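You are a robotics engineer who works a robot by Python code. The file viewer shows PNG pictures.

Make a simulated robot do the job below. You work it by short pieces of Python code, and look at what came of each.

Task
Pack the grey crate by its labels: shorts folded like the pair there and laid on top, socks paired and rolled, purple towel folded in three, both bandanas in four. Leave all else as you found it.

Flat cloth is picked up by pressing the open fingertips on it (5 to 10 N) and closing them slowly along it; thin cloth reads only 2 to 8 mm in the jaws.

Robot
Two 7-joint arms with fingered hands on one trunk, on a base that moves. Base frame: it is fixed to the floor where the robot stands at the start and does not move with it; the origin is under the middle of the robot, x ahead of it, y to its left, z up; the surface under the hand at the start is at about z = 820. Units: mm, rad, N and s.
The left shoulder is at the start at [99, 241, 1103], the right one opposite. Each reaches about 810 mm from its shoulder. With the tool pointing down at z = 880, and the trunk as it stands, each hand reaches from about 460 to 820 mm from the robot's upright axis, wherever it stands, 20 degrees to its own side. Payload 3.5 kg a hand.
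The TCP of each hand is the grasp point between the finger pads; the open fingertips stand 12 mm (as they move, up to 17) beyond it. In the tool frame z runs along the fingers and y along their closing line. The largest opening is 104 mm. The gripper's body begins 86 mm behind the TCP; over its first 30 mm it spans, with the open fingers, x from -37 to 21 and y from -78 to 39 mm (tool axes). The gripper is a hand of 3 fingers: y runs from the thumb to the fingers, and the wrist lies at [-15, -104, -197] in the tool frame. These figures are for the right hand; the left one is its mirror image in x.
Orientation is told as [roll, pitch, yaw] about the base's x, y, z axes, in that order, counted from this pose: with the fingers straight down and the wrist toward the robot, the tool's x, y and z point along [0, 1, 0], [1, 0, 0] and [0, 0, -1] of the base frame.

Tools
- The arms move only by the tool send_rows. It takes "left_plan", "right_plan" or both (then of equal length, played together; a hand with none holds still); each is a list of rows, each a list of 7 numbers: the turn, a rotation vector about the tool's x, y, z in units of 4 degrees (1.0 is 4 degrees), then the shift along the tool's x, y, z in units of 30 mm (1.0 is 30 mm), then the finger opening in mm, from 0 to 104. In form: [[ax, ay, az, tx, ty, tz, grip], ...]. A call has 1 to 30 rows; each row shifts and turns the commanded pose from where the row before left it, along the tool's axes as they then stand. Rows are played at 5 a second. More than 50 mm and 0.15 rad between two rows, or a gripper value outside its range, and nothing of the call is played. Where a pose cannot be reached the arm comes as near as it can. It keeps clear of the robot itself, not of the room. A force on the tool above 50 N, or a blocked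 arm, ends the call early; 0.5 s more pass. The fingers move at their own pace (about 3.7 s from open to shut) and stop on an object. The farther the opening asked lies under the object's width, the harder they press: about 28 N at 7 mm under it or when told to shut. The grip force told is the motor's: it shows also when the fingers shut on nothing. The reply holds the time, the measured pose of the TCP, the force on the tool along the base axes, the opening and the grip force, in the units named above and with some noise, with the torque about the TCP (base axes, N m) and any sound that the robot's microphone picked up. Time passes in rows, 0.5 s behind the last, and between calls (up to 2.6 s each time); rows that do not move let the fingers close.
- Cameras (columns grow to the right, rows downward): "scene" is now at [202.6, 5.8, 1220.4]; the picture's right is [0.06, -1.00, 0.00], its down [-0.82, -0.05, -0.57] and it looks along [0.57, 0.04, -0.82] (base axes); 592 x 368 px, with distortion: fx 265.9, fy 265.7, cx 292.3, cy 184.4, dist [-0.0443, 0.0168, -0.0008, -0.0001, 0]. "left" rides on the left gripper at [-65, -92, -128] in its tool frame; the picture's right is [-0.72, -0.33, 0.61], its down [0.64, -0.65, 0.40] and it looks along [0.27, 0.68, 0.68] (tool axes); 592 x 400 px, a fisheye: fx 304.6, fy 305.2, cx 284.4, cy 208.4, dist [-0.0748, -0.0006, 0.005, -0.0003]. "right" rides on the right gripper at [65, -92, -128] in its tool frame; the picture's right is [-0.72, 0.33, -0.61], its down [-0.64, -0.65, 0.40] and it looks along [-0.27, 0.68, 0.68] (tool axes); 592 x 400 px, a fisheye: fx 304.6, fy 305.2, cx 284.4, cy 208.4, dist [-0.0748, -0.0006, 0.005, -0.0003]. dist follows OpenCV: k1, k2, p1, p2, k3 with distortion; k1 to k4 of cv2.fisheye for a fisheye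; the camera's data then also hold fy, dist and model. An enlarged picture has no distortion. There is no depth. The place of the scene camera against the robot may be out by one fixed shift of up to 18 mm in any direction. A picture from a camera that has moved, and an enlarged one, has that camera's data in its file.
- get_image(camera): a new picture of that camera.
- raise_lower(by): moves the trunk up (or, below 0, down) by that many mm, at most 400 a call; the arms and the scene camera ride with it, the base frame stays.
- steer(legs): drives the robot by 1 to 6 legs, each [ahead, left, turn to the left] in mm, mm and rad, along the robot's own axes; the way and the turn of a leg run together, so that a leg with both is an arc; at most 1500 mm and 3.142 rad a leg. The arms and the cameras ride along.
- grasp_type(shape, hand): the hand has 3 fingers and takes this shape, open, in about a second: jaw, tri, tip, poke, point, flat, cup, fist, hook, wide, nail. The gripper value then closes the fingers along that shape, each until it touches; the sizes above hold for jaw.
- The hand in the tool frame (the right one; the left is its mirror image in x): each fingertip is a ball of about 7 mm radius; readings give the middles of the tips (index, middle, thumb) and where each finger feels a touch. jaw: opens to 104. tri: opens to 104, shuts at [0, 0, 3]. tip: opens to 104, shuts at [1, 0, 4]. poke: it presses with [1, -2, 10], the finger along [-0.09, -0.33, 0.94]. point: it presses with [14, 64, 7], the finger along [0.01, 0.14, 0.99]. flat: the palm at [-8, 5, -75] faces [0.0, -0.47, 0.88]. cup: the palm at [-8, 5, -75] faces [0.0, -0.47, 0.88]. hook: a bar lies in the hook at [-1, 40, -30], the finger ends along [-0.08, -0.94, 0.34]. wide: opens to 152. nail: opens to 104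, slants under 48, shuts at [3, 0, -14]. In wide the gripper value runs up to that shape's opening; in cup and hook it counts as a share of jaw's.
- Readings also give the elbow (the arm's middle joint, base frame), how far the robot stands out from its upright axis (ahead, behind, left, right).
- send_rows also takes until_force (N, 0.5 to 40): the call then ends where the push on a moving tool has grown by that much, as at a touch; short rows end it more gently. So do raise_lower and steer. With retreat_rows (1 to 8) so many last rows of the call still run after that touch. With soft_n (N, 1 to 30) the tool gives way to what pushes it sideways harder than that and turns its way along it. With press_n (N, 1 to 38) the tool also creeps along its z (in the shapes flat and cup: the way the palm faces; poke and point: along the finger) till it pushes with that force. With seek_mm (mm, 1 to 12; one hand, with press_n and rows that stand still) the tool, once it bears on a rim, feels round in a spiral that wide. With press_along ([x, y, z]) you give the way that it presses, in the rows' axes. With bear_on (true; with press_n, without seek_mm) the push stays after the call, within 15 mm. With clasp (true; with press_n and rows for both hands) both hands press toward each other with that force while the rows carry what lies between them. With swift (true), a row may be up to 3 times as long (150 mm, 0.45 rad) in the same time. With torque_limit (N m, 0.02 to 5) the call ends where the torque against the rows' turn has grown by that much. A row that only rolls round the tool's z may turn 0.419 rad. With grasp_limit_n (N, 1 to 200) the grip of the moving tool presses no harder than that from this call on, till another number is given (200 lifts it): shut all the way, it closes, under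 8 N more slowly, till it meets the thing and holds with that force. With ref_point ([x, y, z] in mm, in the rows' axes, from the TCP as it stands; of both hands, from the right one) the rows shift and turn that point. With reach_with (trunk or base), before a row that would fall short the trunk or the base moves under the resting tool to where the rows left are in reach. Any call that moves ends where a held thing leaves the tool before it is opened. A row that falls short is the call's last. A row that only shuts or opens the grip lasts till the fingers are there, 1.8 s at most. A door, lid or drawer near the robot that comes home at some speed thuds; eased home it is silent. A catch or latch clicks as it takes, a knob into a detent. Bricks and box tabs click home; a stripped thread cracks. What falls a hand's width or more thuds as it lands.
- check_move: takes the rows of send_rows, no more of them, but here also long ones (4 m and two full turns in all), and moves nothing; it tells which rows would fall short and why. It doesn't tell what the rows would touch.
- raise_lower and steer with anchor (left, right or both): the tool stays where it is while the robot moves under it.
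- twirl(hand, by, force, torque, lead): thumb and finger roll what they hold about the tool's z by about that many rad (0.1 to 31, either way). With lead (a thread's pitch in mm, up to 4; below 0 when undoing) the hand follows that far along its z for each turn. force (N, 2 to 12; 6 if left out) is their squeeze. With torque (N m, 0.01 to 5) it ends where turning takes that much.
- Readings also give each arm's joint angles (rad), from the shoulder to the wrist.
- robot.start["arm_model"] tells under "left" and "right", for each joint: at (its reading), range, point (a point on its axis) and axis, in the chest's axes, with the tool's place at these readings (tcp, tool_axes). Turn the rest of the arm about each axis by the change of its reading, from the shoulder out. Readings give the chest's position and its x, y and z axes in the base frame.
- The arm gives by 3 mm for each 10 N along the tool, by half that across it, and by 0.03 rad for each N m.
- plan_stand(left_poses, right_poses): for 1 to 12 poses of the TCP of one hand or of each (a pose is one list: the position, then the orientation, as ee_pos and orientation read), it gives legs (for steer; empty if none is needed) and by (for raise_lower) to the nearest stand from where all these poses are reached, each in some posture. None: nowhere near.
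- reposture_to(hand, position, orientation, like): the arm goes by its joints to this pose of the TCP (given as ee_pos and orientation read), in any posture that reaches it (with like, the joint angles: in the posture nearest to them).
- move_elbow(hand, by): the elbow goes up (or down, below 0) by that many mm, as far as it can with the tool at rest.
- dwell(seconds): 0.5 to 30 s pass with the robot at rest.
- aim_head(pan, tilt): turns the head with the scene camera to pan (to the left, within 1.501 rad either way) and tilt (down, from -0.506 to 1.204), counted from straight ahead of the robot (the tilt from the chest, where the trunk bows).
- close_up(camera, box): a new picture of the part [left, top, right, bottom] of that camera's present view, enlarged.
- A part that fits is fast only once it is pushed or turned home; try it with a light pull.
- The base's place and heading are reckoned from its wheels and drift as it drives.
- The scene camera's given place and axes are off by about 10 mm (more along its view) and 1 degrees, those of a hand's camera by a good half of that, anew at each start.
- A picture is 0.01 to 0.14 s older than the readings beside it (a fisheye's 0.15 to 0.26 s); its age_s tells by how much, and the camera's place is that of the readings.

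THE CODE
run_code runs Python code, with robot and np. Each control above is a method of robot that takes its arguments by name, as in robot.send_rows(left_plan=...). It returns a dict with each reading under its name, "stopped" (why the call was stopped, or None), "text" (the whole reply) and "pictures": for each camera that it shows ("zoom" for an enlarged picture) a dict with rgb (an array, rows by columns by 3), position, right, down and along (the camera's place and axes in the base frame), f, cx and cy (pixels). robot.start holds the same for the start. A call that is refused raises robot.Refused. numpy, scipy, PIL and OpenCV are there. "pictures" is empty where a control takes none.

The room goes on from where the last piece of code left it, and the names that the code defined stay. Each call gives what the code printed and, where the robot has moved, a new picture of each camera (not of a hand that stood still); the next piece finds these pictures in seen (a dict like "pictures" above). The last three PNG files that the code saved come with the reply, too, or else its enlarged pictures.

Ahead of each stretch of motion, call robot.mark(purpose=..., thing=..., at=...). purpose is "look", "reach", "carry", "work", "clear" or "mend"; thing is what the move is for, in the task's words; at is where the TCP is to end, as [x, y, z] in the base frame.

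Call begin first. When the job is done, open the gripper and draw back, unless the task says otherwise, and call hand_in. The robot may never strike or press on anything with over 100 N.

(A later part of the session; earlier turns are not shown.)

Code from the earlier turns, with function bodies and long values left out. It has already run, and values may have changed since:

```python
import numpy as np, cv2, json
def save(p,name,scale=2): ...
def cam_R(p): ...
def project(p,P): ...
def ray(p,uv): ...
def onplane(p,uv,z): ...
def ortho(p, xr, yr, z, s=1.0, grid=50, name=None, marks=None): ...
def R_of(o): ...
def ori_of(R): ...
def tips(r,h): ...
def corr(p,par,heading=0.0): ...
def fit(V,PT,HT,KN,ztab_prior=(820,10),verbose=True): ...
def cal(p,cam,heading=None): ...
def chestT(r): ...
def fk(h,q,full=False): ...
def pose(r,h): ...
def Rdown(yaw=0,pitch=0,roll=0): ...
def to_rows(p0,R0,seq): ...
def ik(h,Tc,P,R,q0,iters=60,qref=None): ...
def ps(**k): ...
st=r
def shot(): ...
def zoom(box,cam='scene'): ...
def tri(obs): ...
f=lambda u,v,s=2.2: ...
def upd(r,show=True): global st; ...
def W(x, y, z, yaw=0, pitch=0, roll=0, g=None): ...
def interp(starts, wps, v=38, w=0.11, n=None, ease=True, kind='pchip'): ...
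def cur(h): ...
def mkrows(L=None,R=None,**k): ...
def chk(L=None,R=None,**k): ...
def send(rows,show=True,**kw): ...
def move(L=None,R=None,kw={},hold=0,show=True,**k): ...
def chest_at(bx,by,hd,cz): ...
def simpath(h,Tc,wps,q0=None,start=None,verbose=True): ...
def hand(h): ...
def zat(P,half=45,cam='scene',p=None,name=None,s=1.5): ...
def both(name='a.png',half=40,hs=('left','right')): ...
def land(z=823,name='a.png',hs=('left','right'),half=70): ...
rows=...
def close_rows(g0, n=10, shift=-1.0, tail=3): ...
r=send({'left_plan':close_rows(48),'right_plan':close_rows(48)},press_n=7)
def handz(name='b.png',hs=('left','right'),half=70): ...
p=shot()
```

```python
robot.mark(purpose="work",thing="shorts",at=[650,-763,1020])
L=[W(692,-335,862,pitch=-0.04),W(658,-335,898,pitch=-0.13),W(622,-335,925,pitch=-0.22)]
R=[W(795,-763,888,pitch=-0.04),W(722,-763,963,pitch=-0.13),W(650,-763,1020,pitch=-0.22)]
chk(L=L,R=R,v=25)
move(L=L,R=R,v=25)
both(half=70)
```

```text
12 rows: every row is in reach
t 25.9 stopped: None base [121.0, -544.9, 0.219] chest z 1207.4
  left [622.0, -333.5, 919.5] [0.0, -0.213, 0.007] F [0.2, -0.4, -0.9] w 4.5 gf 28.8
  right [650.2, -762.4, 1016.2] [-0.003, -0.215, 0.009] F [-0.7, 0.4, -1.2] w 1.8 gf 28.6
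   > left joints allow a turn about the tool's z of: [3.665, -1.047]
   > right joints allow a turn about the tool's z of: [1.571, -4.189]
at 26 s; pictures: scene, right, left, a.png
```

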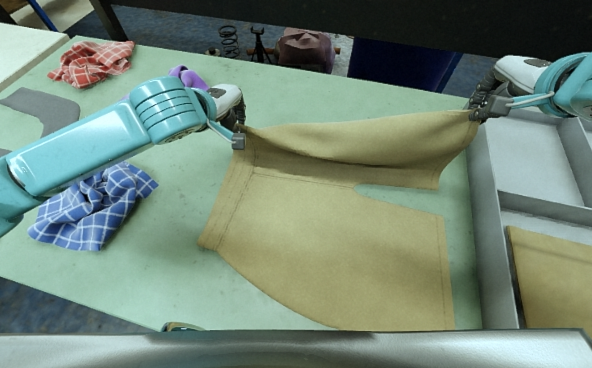

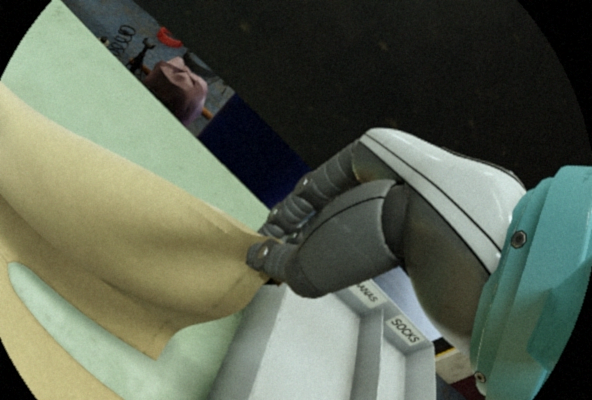

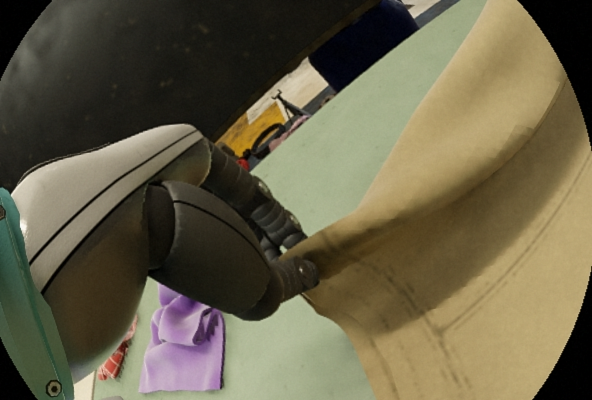

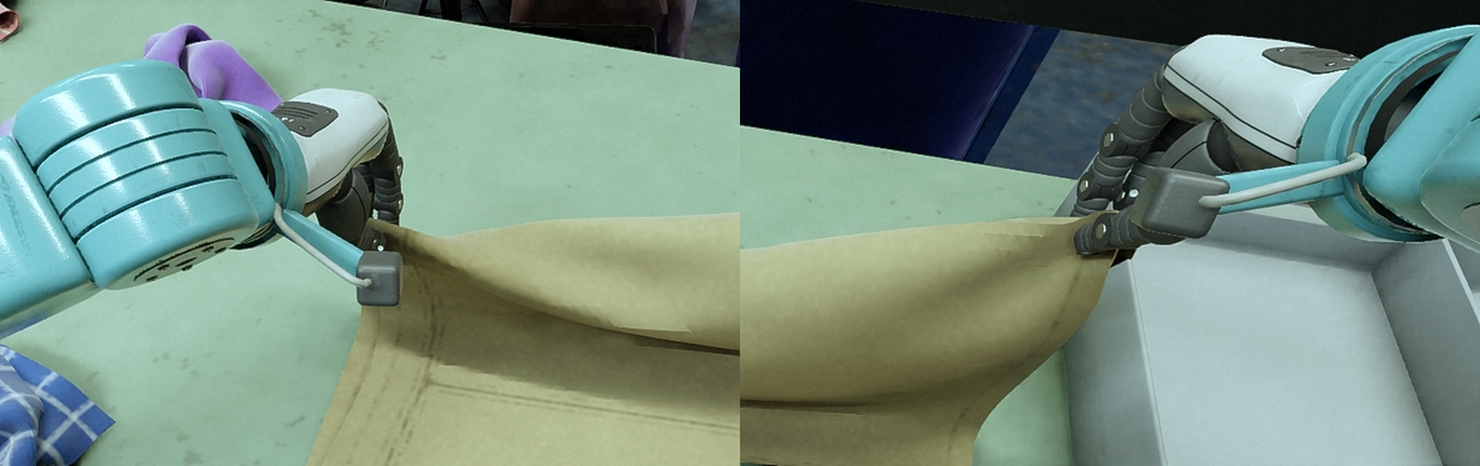

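```python
def leg_to(x,y,hd,frm=None):
    bx,by,bh=frm or st['robot x, y, heading']; dh=hd-bh; m=bh+dh/2; k=np.sinc(dh/2/np.pi)
    d=np.array([x-bx,y-by])/k
    return [float(d[0]*np.cos(m)+d[1]*np.sin(m)),float(-d[0]*np.sin(m)+d[1]*np.cos(m)),float(dh)]
upd(robot.steer(legs=[leg_to(-100,-555,0.1)],anchor='both'))
p=shot(); ortho(p,(200,850),(-900,-250),823,1.6,name='a.png');
```

```text
t 31.6 stopped: None base [-102.5, -555.4, 0.088] chest z 1207.7
  left [621.4, -337.7, 919.8] [0.004, -0.216, 0.0] F [0.3, -0.5, -1.0] w 4.5 gf 28.3
  right [647.0, -766.6, 1015.7] [-0.002, -0.211, -0.004] F [-0.9, -0.4, -0.8] w 1.8 gf 28.1
at 32 s; pictures: scene, right, left, a.png
```

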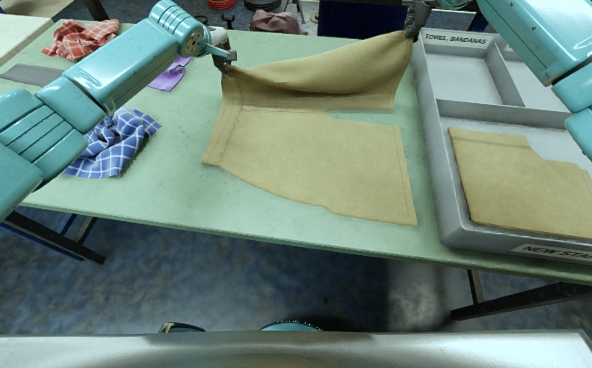

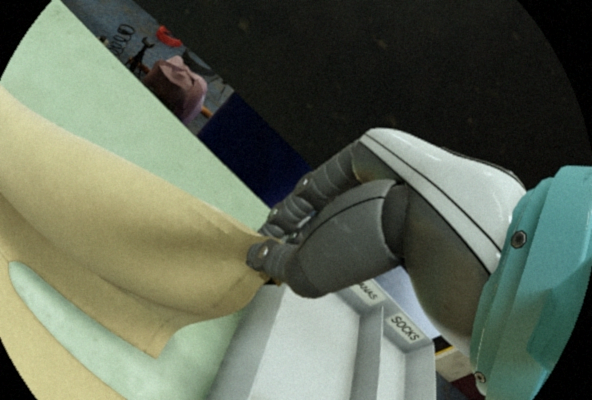

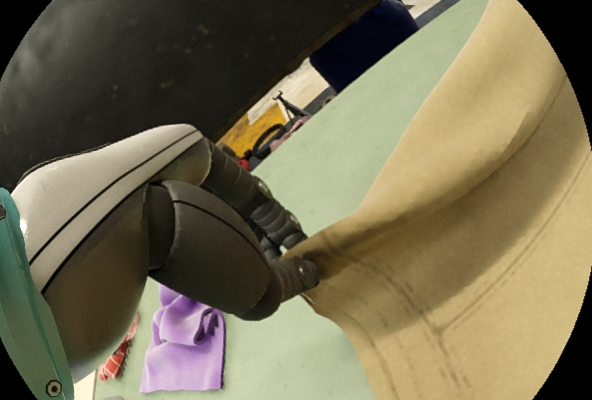

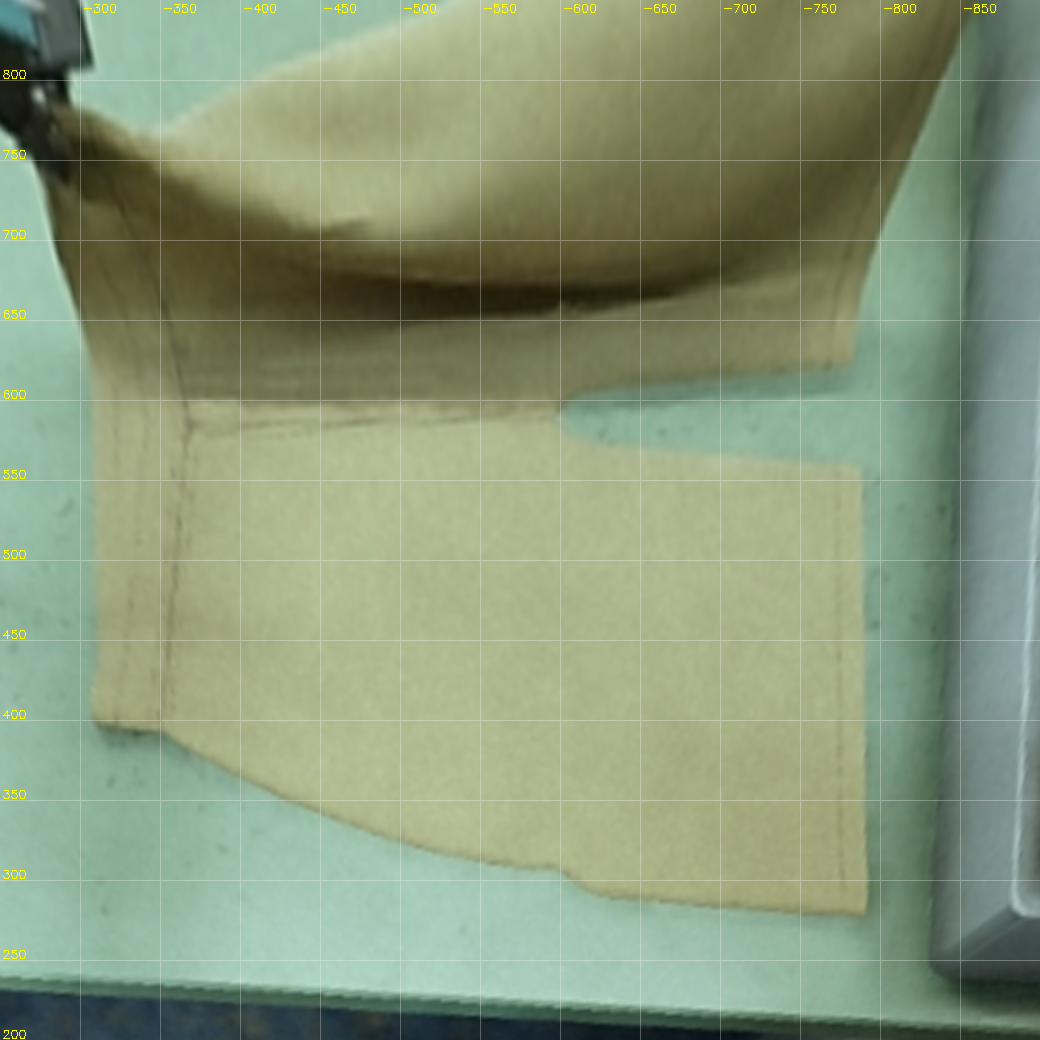

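```python
robot.mark(purpose="work",thing="shorts",at=[360,-766,856])
L=[W(585,-335,932,pitch=-0.3),W(545,-334,920,pitch=-0.42),W(508,-333,890,pitch=-0.54),W(480,-333,858,pitch=-0.62)]
R=[W(580,-765,1042,pitch=-0.3),W(500,-765,1010,pitch=-0.42),W(422,-765,940,pitch=-0.54),W(360,-766,858,pitch=-0.62)]
t=chk(L=L,R=R,v=25)
if 'every row' in t:
    move(L=L,R=R,v=25)
    both(half=70); handz(half=110)
    p=shot(); ortho(p,(200,750),(-900,-250),828,1.6,name='c.png');
```

```text
16 rows: every row is in reach
t 35.9 stopped: None base [-102.6, -555.5, 0.088] chest z 1206.9
  left [480.0, -333.5, 858.3] [0.002, -0.614, -0.004] F [0.7, -1.1, -0.5] w 4.2 gf 28.2
  right [360.2, -766.2, 857.9] [0.003, -0.621, -0.002] F [-3.1, 0.3, -0.3] w 1.8 gf 27.6
   > left joints allow a turn about the tool's z of: [5.585, -3.316]
   > right joints allow a turn about the tool's z of: [2.094, -1.222]
at 36 s; pictures: scene, right, left, a.png, b.png, c.png
```

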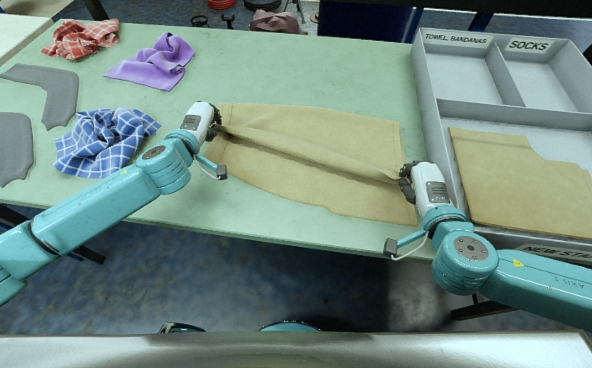

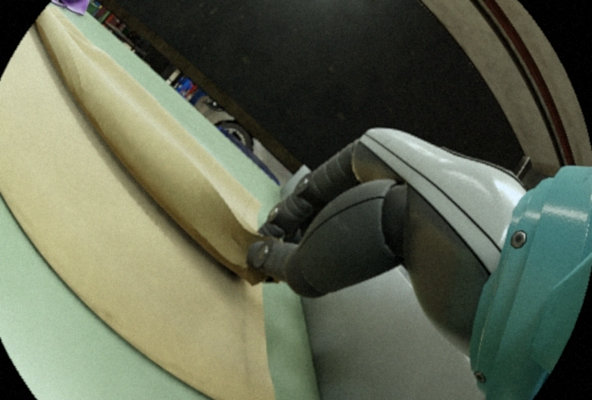

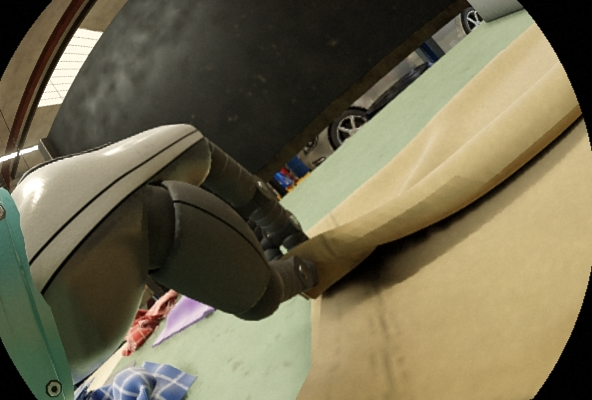

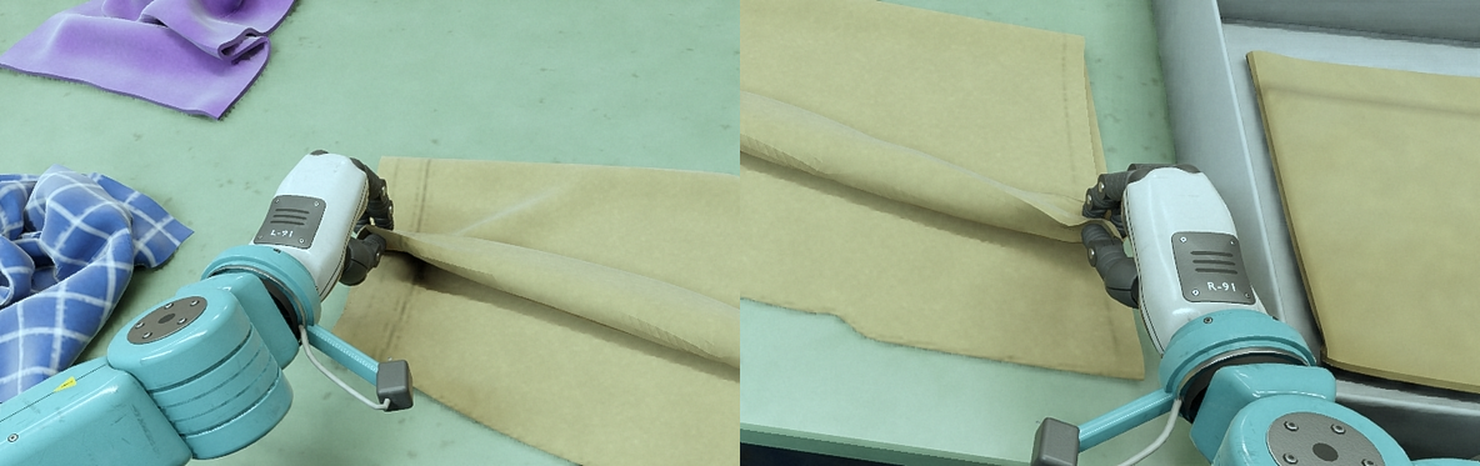

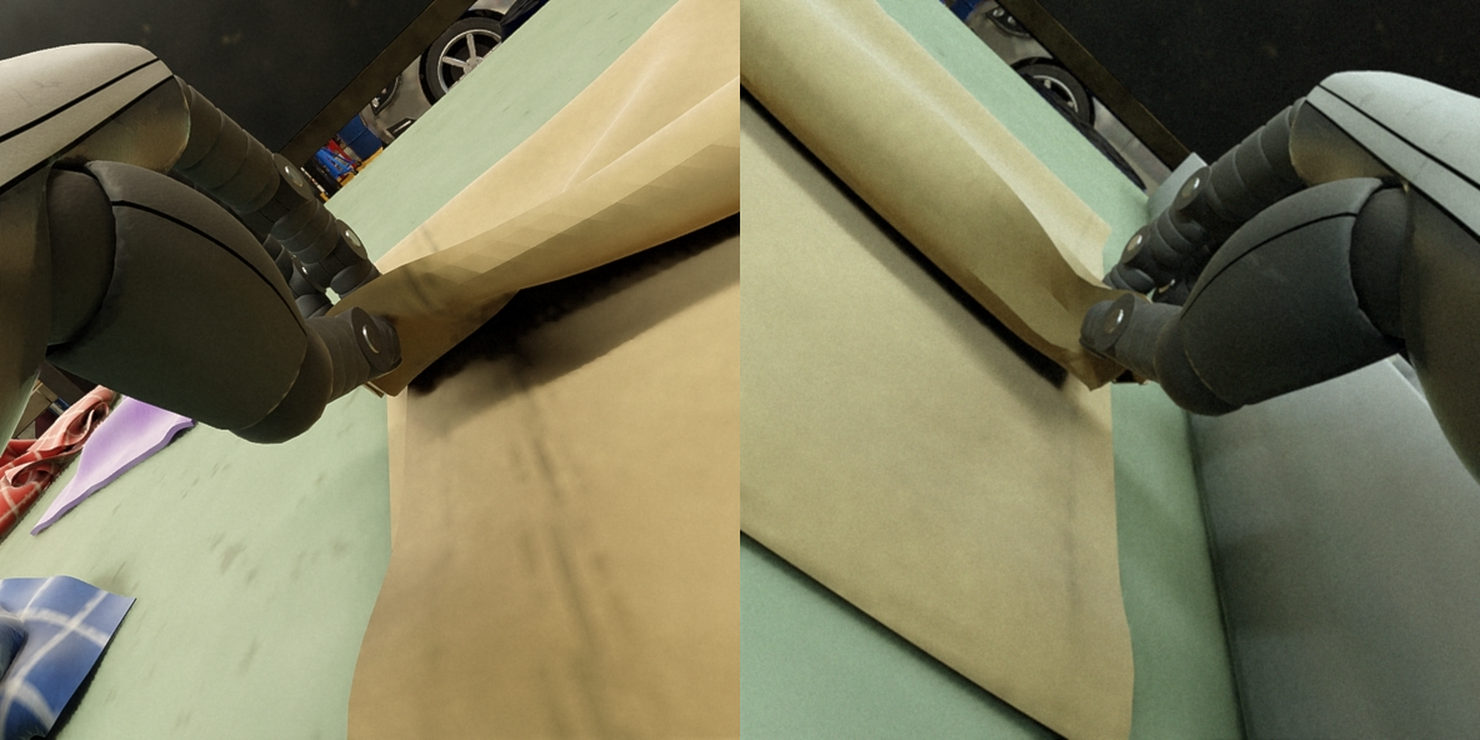

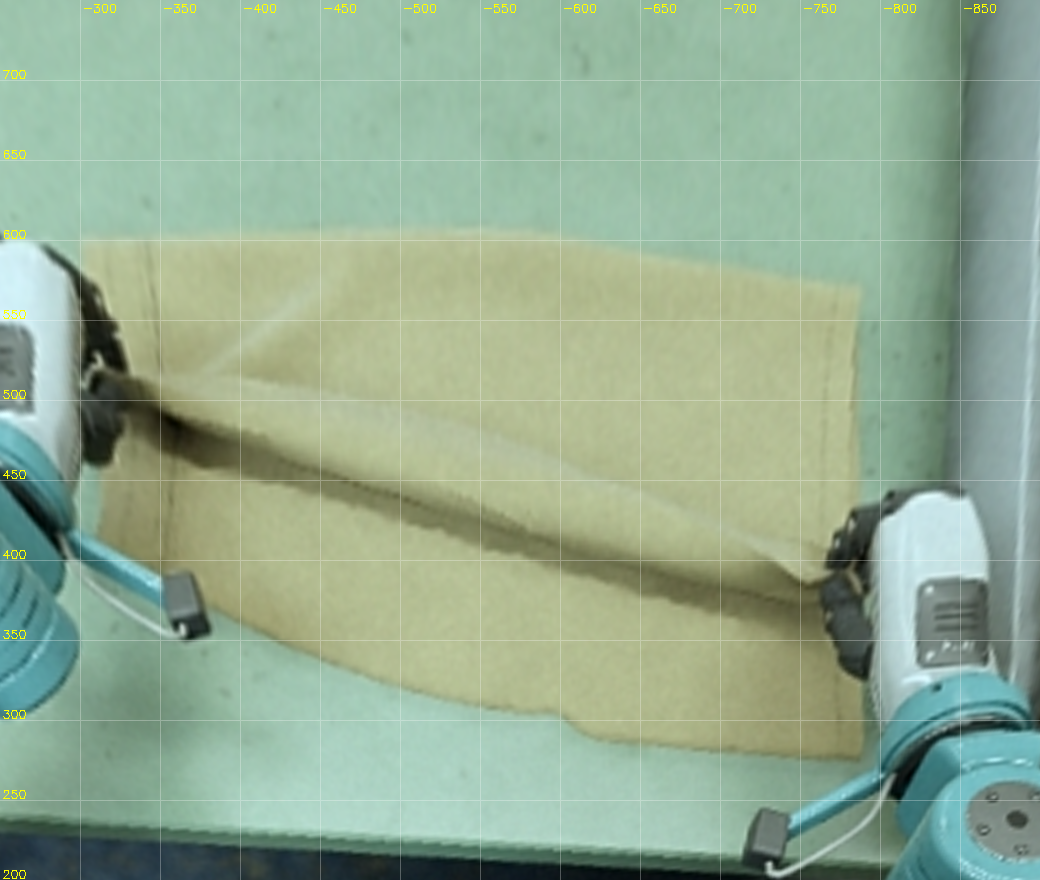

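```python
robot.mark(purpose="work",thing="shorts",at=[342,-766,853])
move(L=[W(464,-333,853,pitch=-0.66)],R=[W(343,-766,853,pitch=-0.66)],v=10,show=False)
robot.mark(purpose="clear",thing="shorts",at=[250,-766,862])
rows={k:[[0,0,0,0,0,0,16]] for k in('left_plan','right_plan')}
send(rows,show=False)
move(L=[W(420,-333,853,pitch=-0.66,g=22),W(368,-333,858,pitch=-0.66,g=30)],R=[W(299,-766,853,pitch=-0.66,g=22),W(250,-766,858,pitch=-0.66,g=30)],v=14)
both(half=70)
p=shot(); ortho(p,(200,750),(-900,-250),828,1.6,name='c.png');
```

```text
t 40.3 stopped: None base [-102.6, -555.5, 0.088] chest z 1207.4
  left [368.4, -332.5, 857.4] [-0.004, -0.66, 0.003] F [0.6, -0.3, -0.4] w 29.0 gf 0.0
  right [249.5, -765.7, 857.7] [-0.004, -0.658, 0.005] F [-3.1, -0.2, -0.9] w 26.6 gf 0.0
   > left joints allow a turn about the tool's z of: [1.745, -1.745]
   > right joints allow a turn about the tool's z of: [2.094, -1.396]
at 40 s; pictures: scene, right, left, a.png, c.png
```

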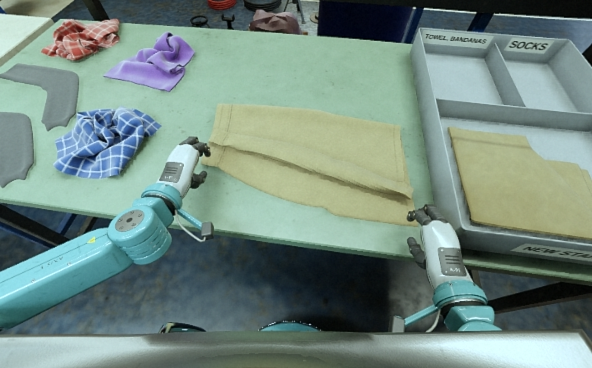

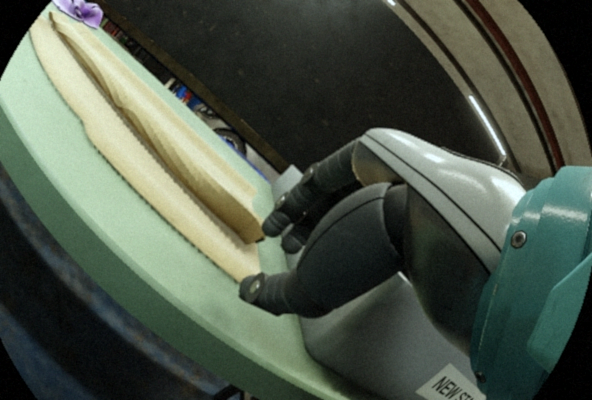

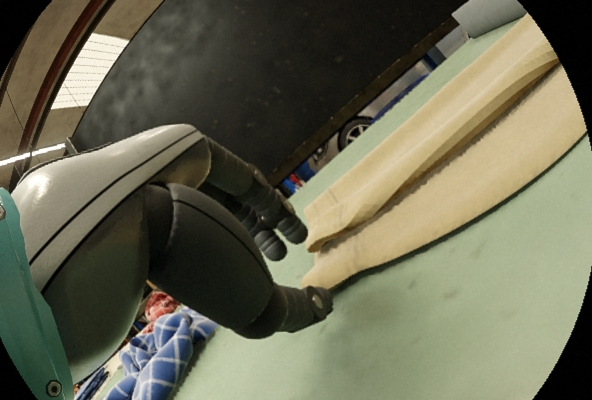

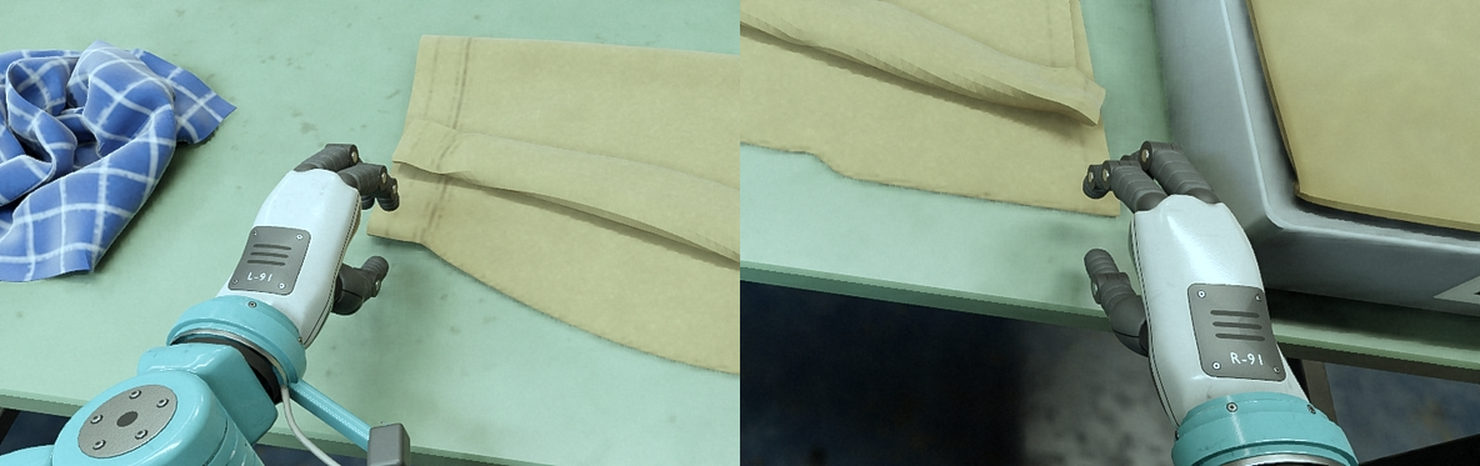

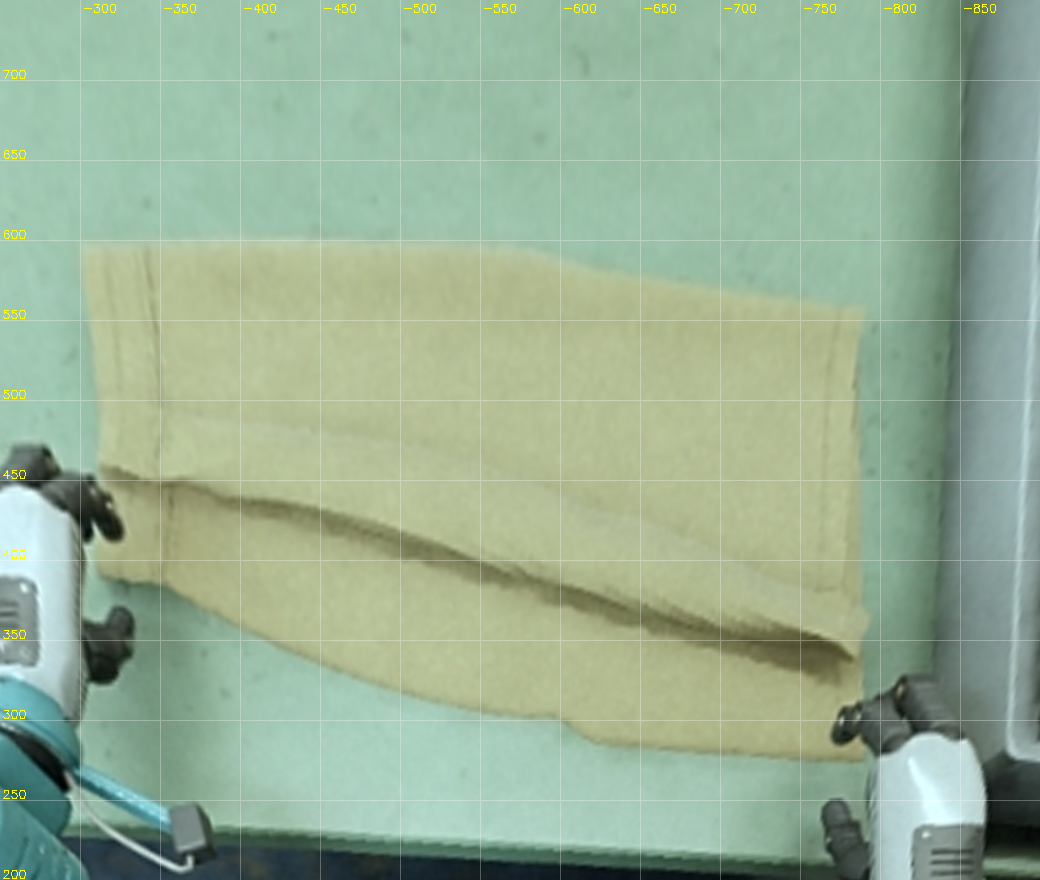

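```python
z=zoom([195,90,425,235]); save(z,'a.png',2.5)
ortho(z,(230,620),(-830,-280),830,2.4,name='b.png')
z2=zoom([270,0,592,280],'left'); save(z2,'c.png',2)
```

```text
at 40 s; pictures: a.png, b.png, c.png
```

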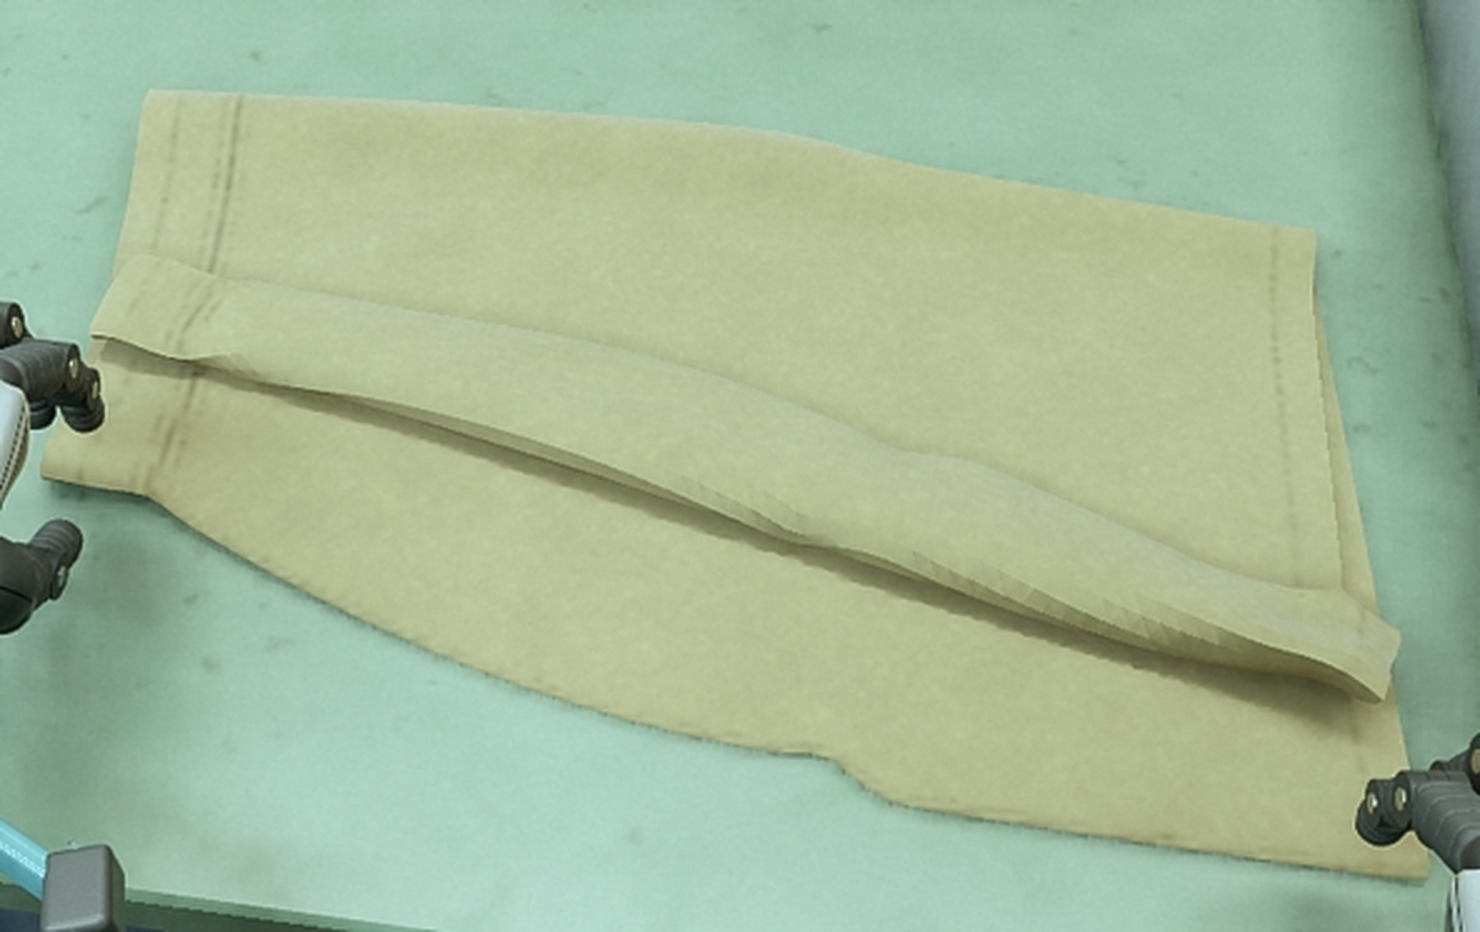

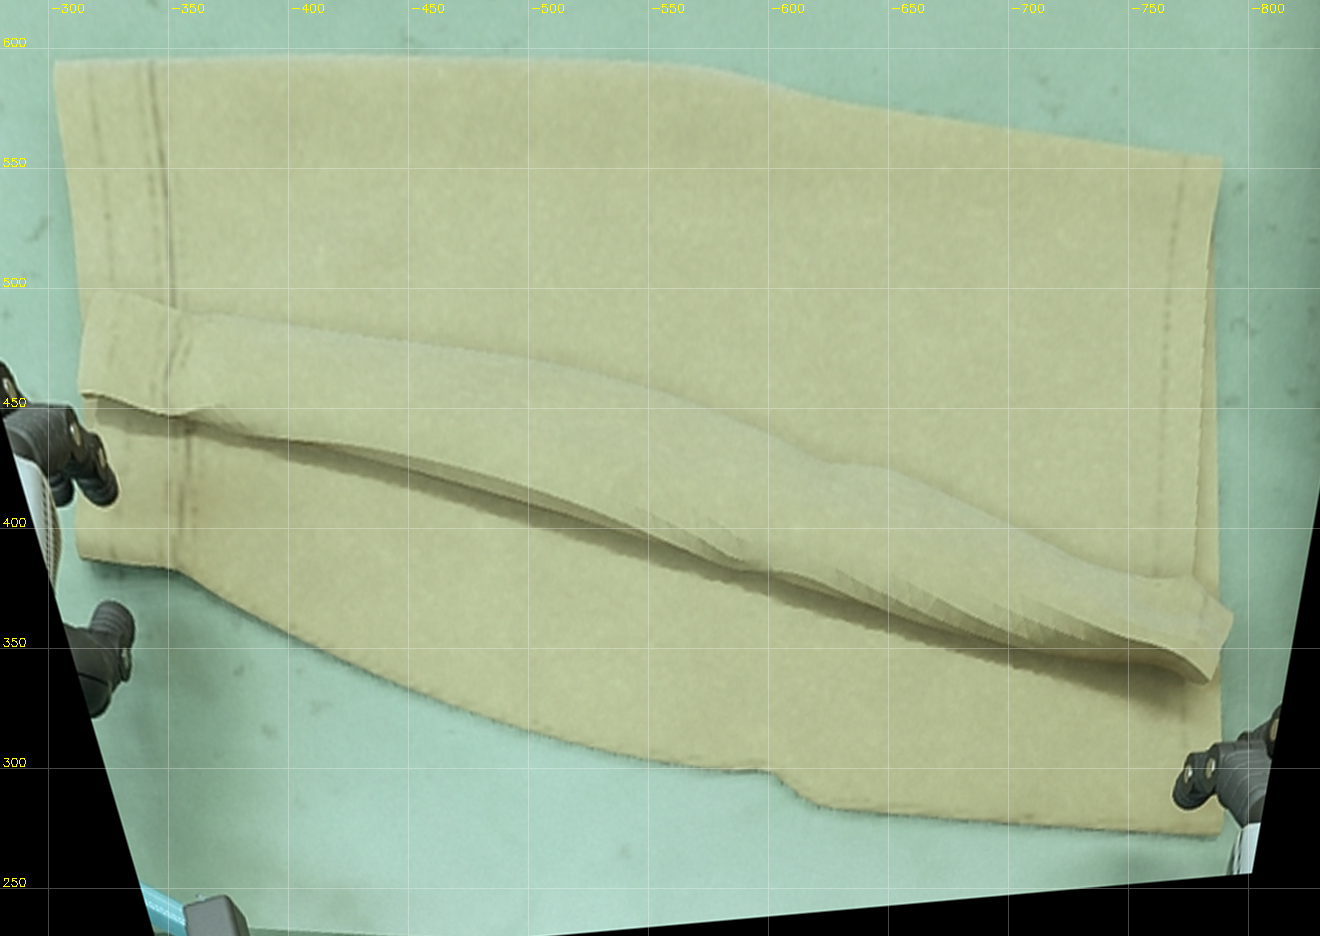

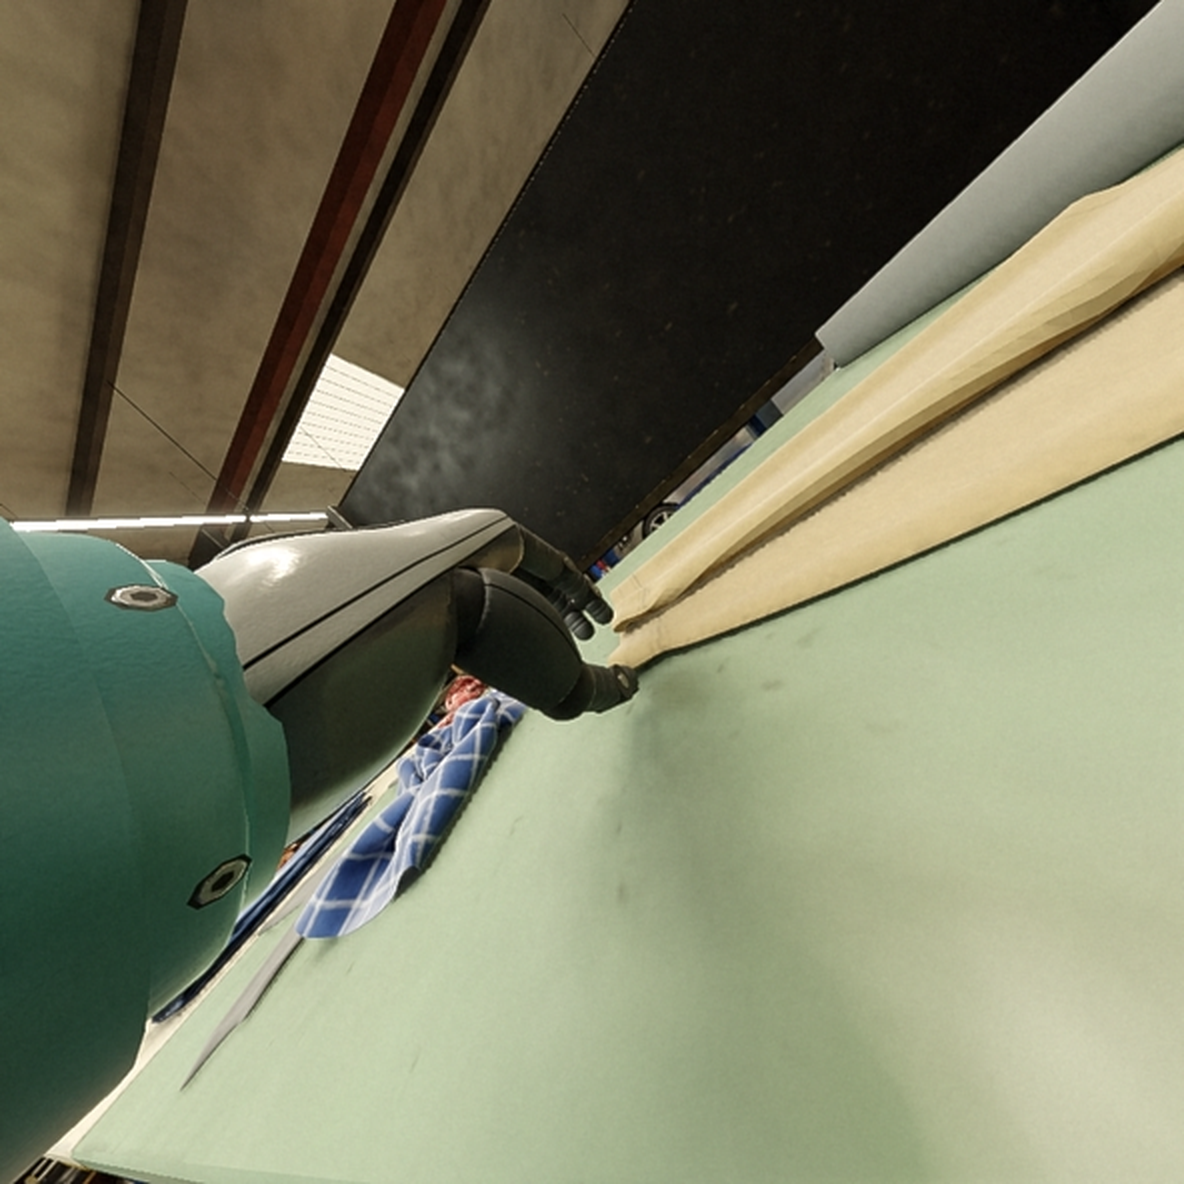

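```python
def WT(x,y,z,off,yaw=0,pitch=0,roll=0,g=None):
    R=R_of([roll,pitch,yaw]); return (np.array([x,y,z],float)-R@np.array(off,float),R,g)
def fing(h,g): return [2.5 if h=='left' else -2.5,g/2+7,3.7]
robot.mark(purpose="mend",thing="shorts",at=[455,-440,860])
def rk(h,x,y,z,g=None,pitch=0.22): return WT(x,y,z,fing(h,90),yaw=-0.25,pitch=pitch,g=g)
L=[W(385,-360,905,yaw=-0.08,pitch=-0.4,g=55),rk('left',500,-445,885,85,0.1),rk('left',512,-455,846,90)]
R=[W(290,-745,915,yaw=-0.08,pitch=-0.4,g=55),rk('right',432,-705,885,85,0.1),rk('right',445,-705,846,90)]
t=chk(L=L,R=R)
chk(L=L+[rk('left',335,-408,837)],R=R+[rk('right',270,-658,837)])
if 'every' in t:
    move(L=L,R=R,hold=1)
    r=send({k:[[0,0,0,0,0,0,90]]*5 for k in('left_plan','right_plan')},press_n=3,press_along=[0,np.sin(.22),np.cos(.22)])
    print(tips(st,'left'),tips(st,'right'))
    both(half=60)
```

```text
10 rows: right hand would fall short: row 2, 3, 4, 5 (row 2: joint 4 at its end (1 is at the shoulder); short by 26.0 mm and 0.087 rad; another posture of the arm reaches the last pose; with reach_with the robot looks for a place from which the rows are in reach)
19 rows: right hand would fall short: row 2, 3, 4, 5, 6 (row 2: joint 4 at its end (1 is at the shoulder); short by 16.0 mm and 0.052 rad; another posture of the arm reaches the last pose; with reach_with the robot looks for a place from which the rows are in reach)
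at 40 s; pictures: scene
```

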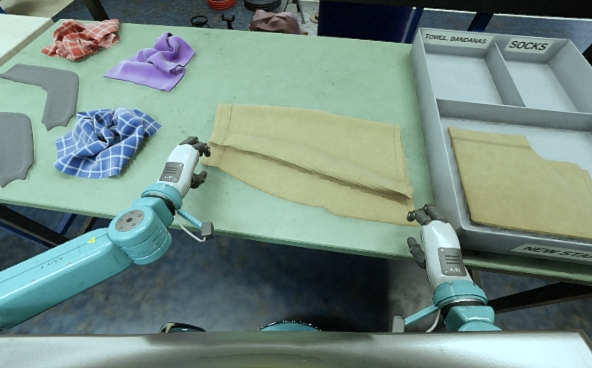

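```python
L=[W(410,-370,890,yaw=-0.1,pitch=-0.35,g=55),rk('left',500,-445,872,85,0.1),rk('left',512,-455,846,90)]
R=[W(335,-745,886,yaw=-0.1,pitch=-0.35,g=55),rk('right',437,-705,872,85,0.1),rk('right',445,-705,846,90)]
t=chk(L=L,R=R)
chk(L=L+[rk('left',335,-408,837)],R=R+[rk('right',270,-658,837)])
if 'every' in t:
    move(L=L,R=R,hold=1)
    r=send({k:[[0,0,0,0,0,0,90]]*5 for k in('left_plan','right_plan')},press_n=3,press_along=[0,np.sin(.22),np.cos(.22)])
    print(tips(st,'left'),tips(st,'right'))
    both(half=60)
```

```text
10 rows: every row is in reach
19 rows: every row is in reach
t 42.9 stopped: None base [-102.6, -555.5, 0.088] chest z 1208.4
  left [462.0, -445.4, 861.0] [-0.002, 0.223, -0.248] F [-1.1, 0.0, -0.1] w 91.3 gf 0.0
  right [397.6, -690.9, 862.0] [0.004, 0.22, -0.251] F [0.5, 0.2, 0.7] w 87.1 gf 0.0
   > left joints allow a turn about the tool's z of: [1.047, -1.396]
   > right joints allow a turn about the tool's z of: [2.094, -2.967]
t 44.2 stopped: None base [-102.6, -555.5, 0.088] chest z 1208.4
  left [462.3, -445.3, 854.6] [-0.002, 0.222, -0.248] F [-1.1, -0.2, -0.2] w 91.7 gf 0.0
  right [398.0, -691.0, 856.3] [0.004, 0.218, -0.251] F [1.0, 0.1, 0.2] w 87.5 gf 0.1
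   > left joints allow a turn about the tool's z of: [1.047, -1.396]
   > right joints allow a turn about the tool's z of: [2.094, -2.967]
[[ 508.996 -463.323  838.578]
 [ 512.458 -446.765  839.523]
 [ 410.799 -432.37   862.793]] [[ 448.499 -697.532  841.238]
 [ 443.797 -713.669  841.085]
 [ 347.971 -678.57   864.03 ]]
at 44 s; pictures: scene, right, left, a.png
```

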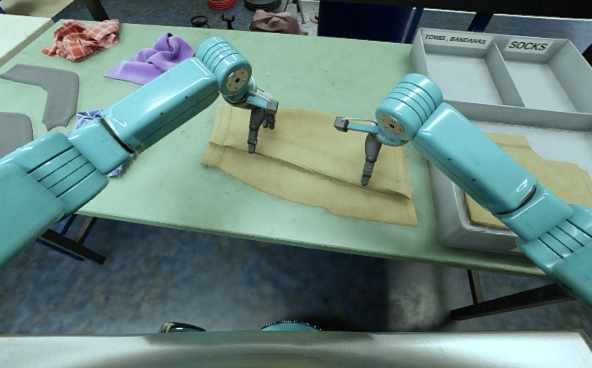

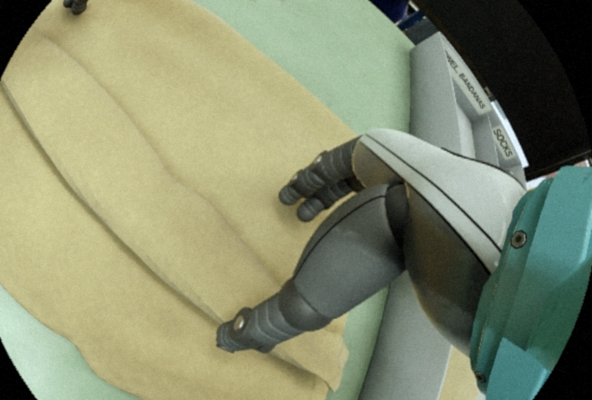

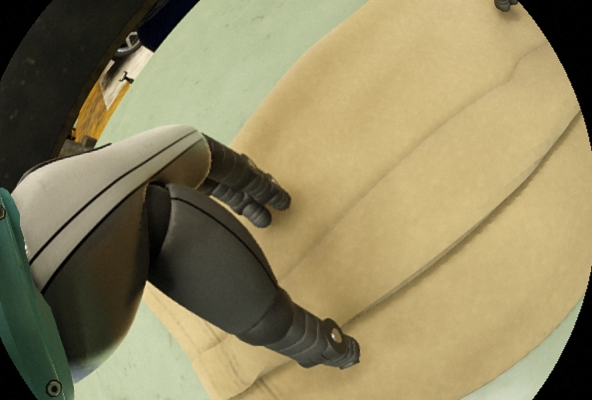

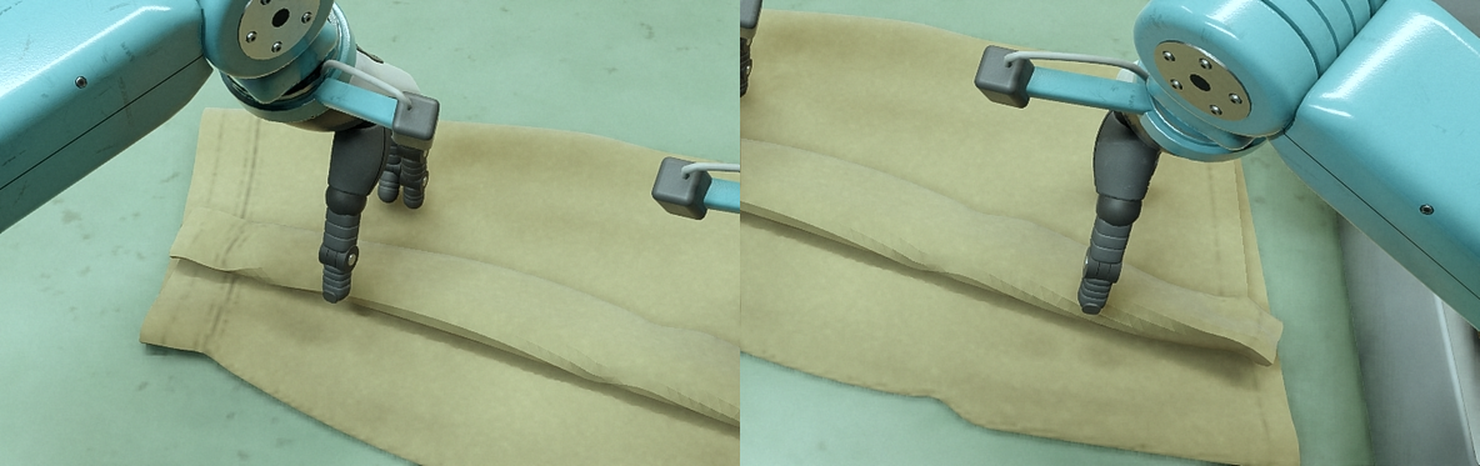

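```python
def rel(h,d,g=None,R=None): p,R0=pose(st,h); return (p+np.array(d,float),R0 if R is None else R,g)
u=np.array([-0.969,0.247,0])
L=[rel('left',u*8+[0,0,-3]),rel('left',u*95+[0,0,-3.5])]
R=[rel('right',u*8+[0,0,-5]),rel('right',u*95+[0,0,-5.5])]
move(L=L,R=R,v=14)
print(tips(st,'left'),tips(st,'right'))
both(half=70)
```

```text
t 46.3 stopped: None base [-102.6, -555.5, 0.088] chest z 1208.4
  left [370.3, -421.7, 850.3] [-0.002, 0.222, -0.248] F [0.0, -0.3, -0.1] w 91.7 gf 0.1
  right [305.7, -667.2, 851.1] [0.004, 0.216, -0.251] F [1.4, -0.2, -0.2] w 87.5 gf 0.1
   > left joints allow a turn about the tool's z of: [2.094, -2.269]
   > right joints allow a turn about the tool's z of: [0.175, -4.363]
[[ 416.996 -439.723  834.278]
 [ 421.583 -423.449  835.371]
 [ 318.799 -408.77   858.493]] [[ 356.439 -673.694  837.019]
 [ 351.527 -689.877  835.985]
 [ 255.656 -654.767  858.727]]
at 46 s; pictures: scene, right, left, a.png
```

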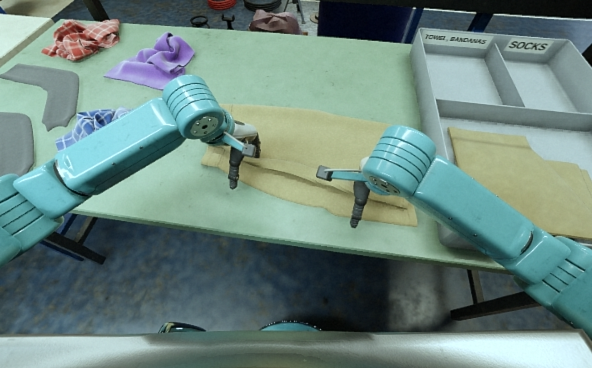

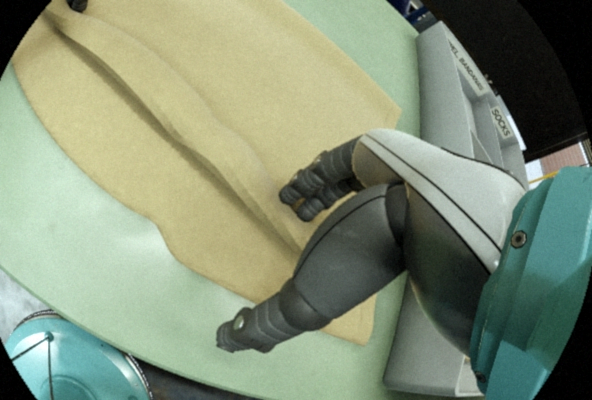

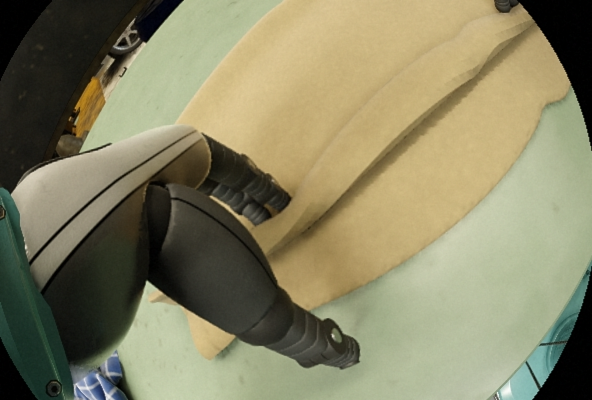

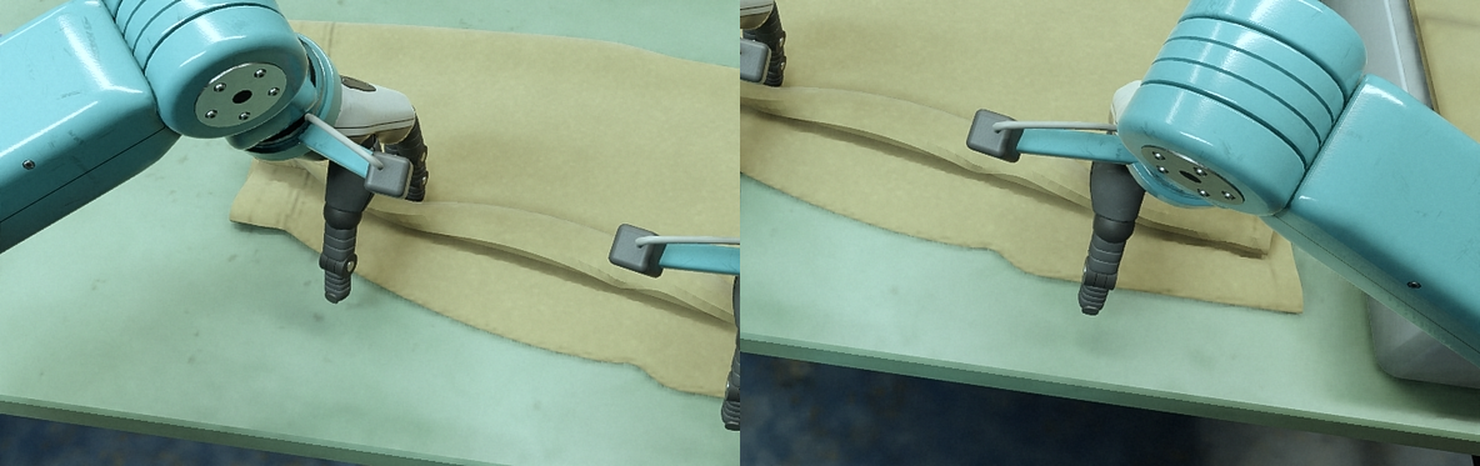

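```python
L=[rel('left',u*95+[0,0,0])]
R=[rel('right',u*92+[0,0,-1])]
t=chk(L=L,R=R,v=14)
move(L=L,R=R,v=14)
p=shot(); ortho(p,(200,650),(-850,-250),828,2,name='a.png');
```

```text
8 rows: every row is in reach
t 48.5 stopped: None base [-102.6, -555.5, 0.088] chest z 1208.0
  left [278.0, -397.9, 850.2] [0.0, 0.22, -0.246] F [-0.1, -0.3, -0.9] w 91.7 gf 0.0
  right [216.5, -644.8, 850.0] [0.004, 0.218, -0.251] F [1.3, -0.4, -0.3] w 89.9 gf 0.1
   > left joints allow a turn about the tool's z of: [3.84, -1.92]
   > right joints allow a turn about the tool's z of: [0.0, -4.887]
at 49 s; pictures: scene, right, left, a.png
```

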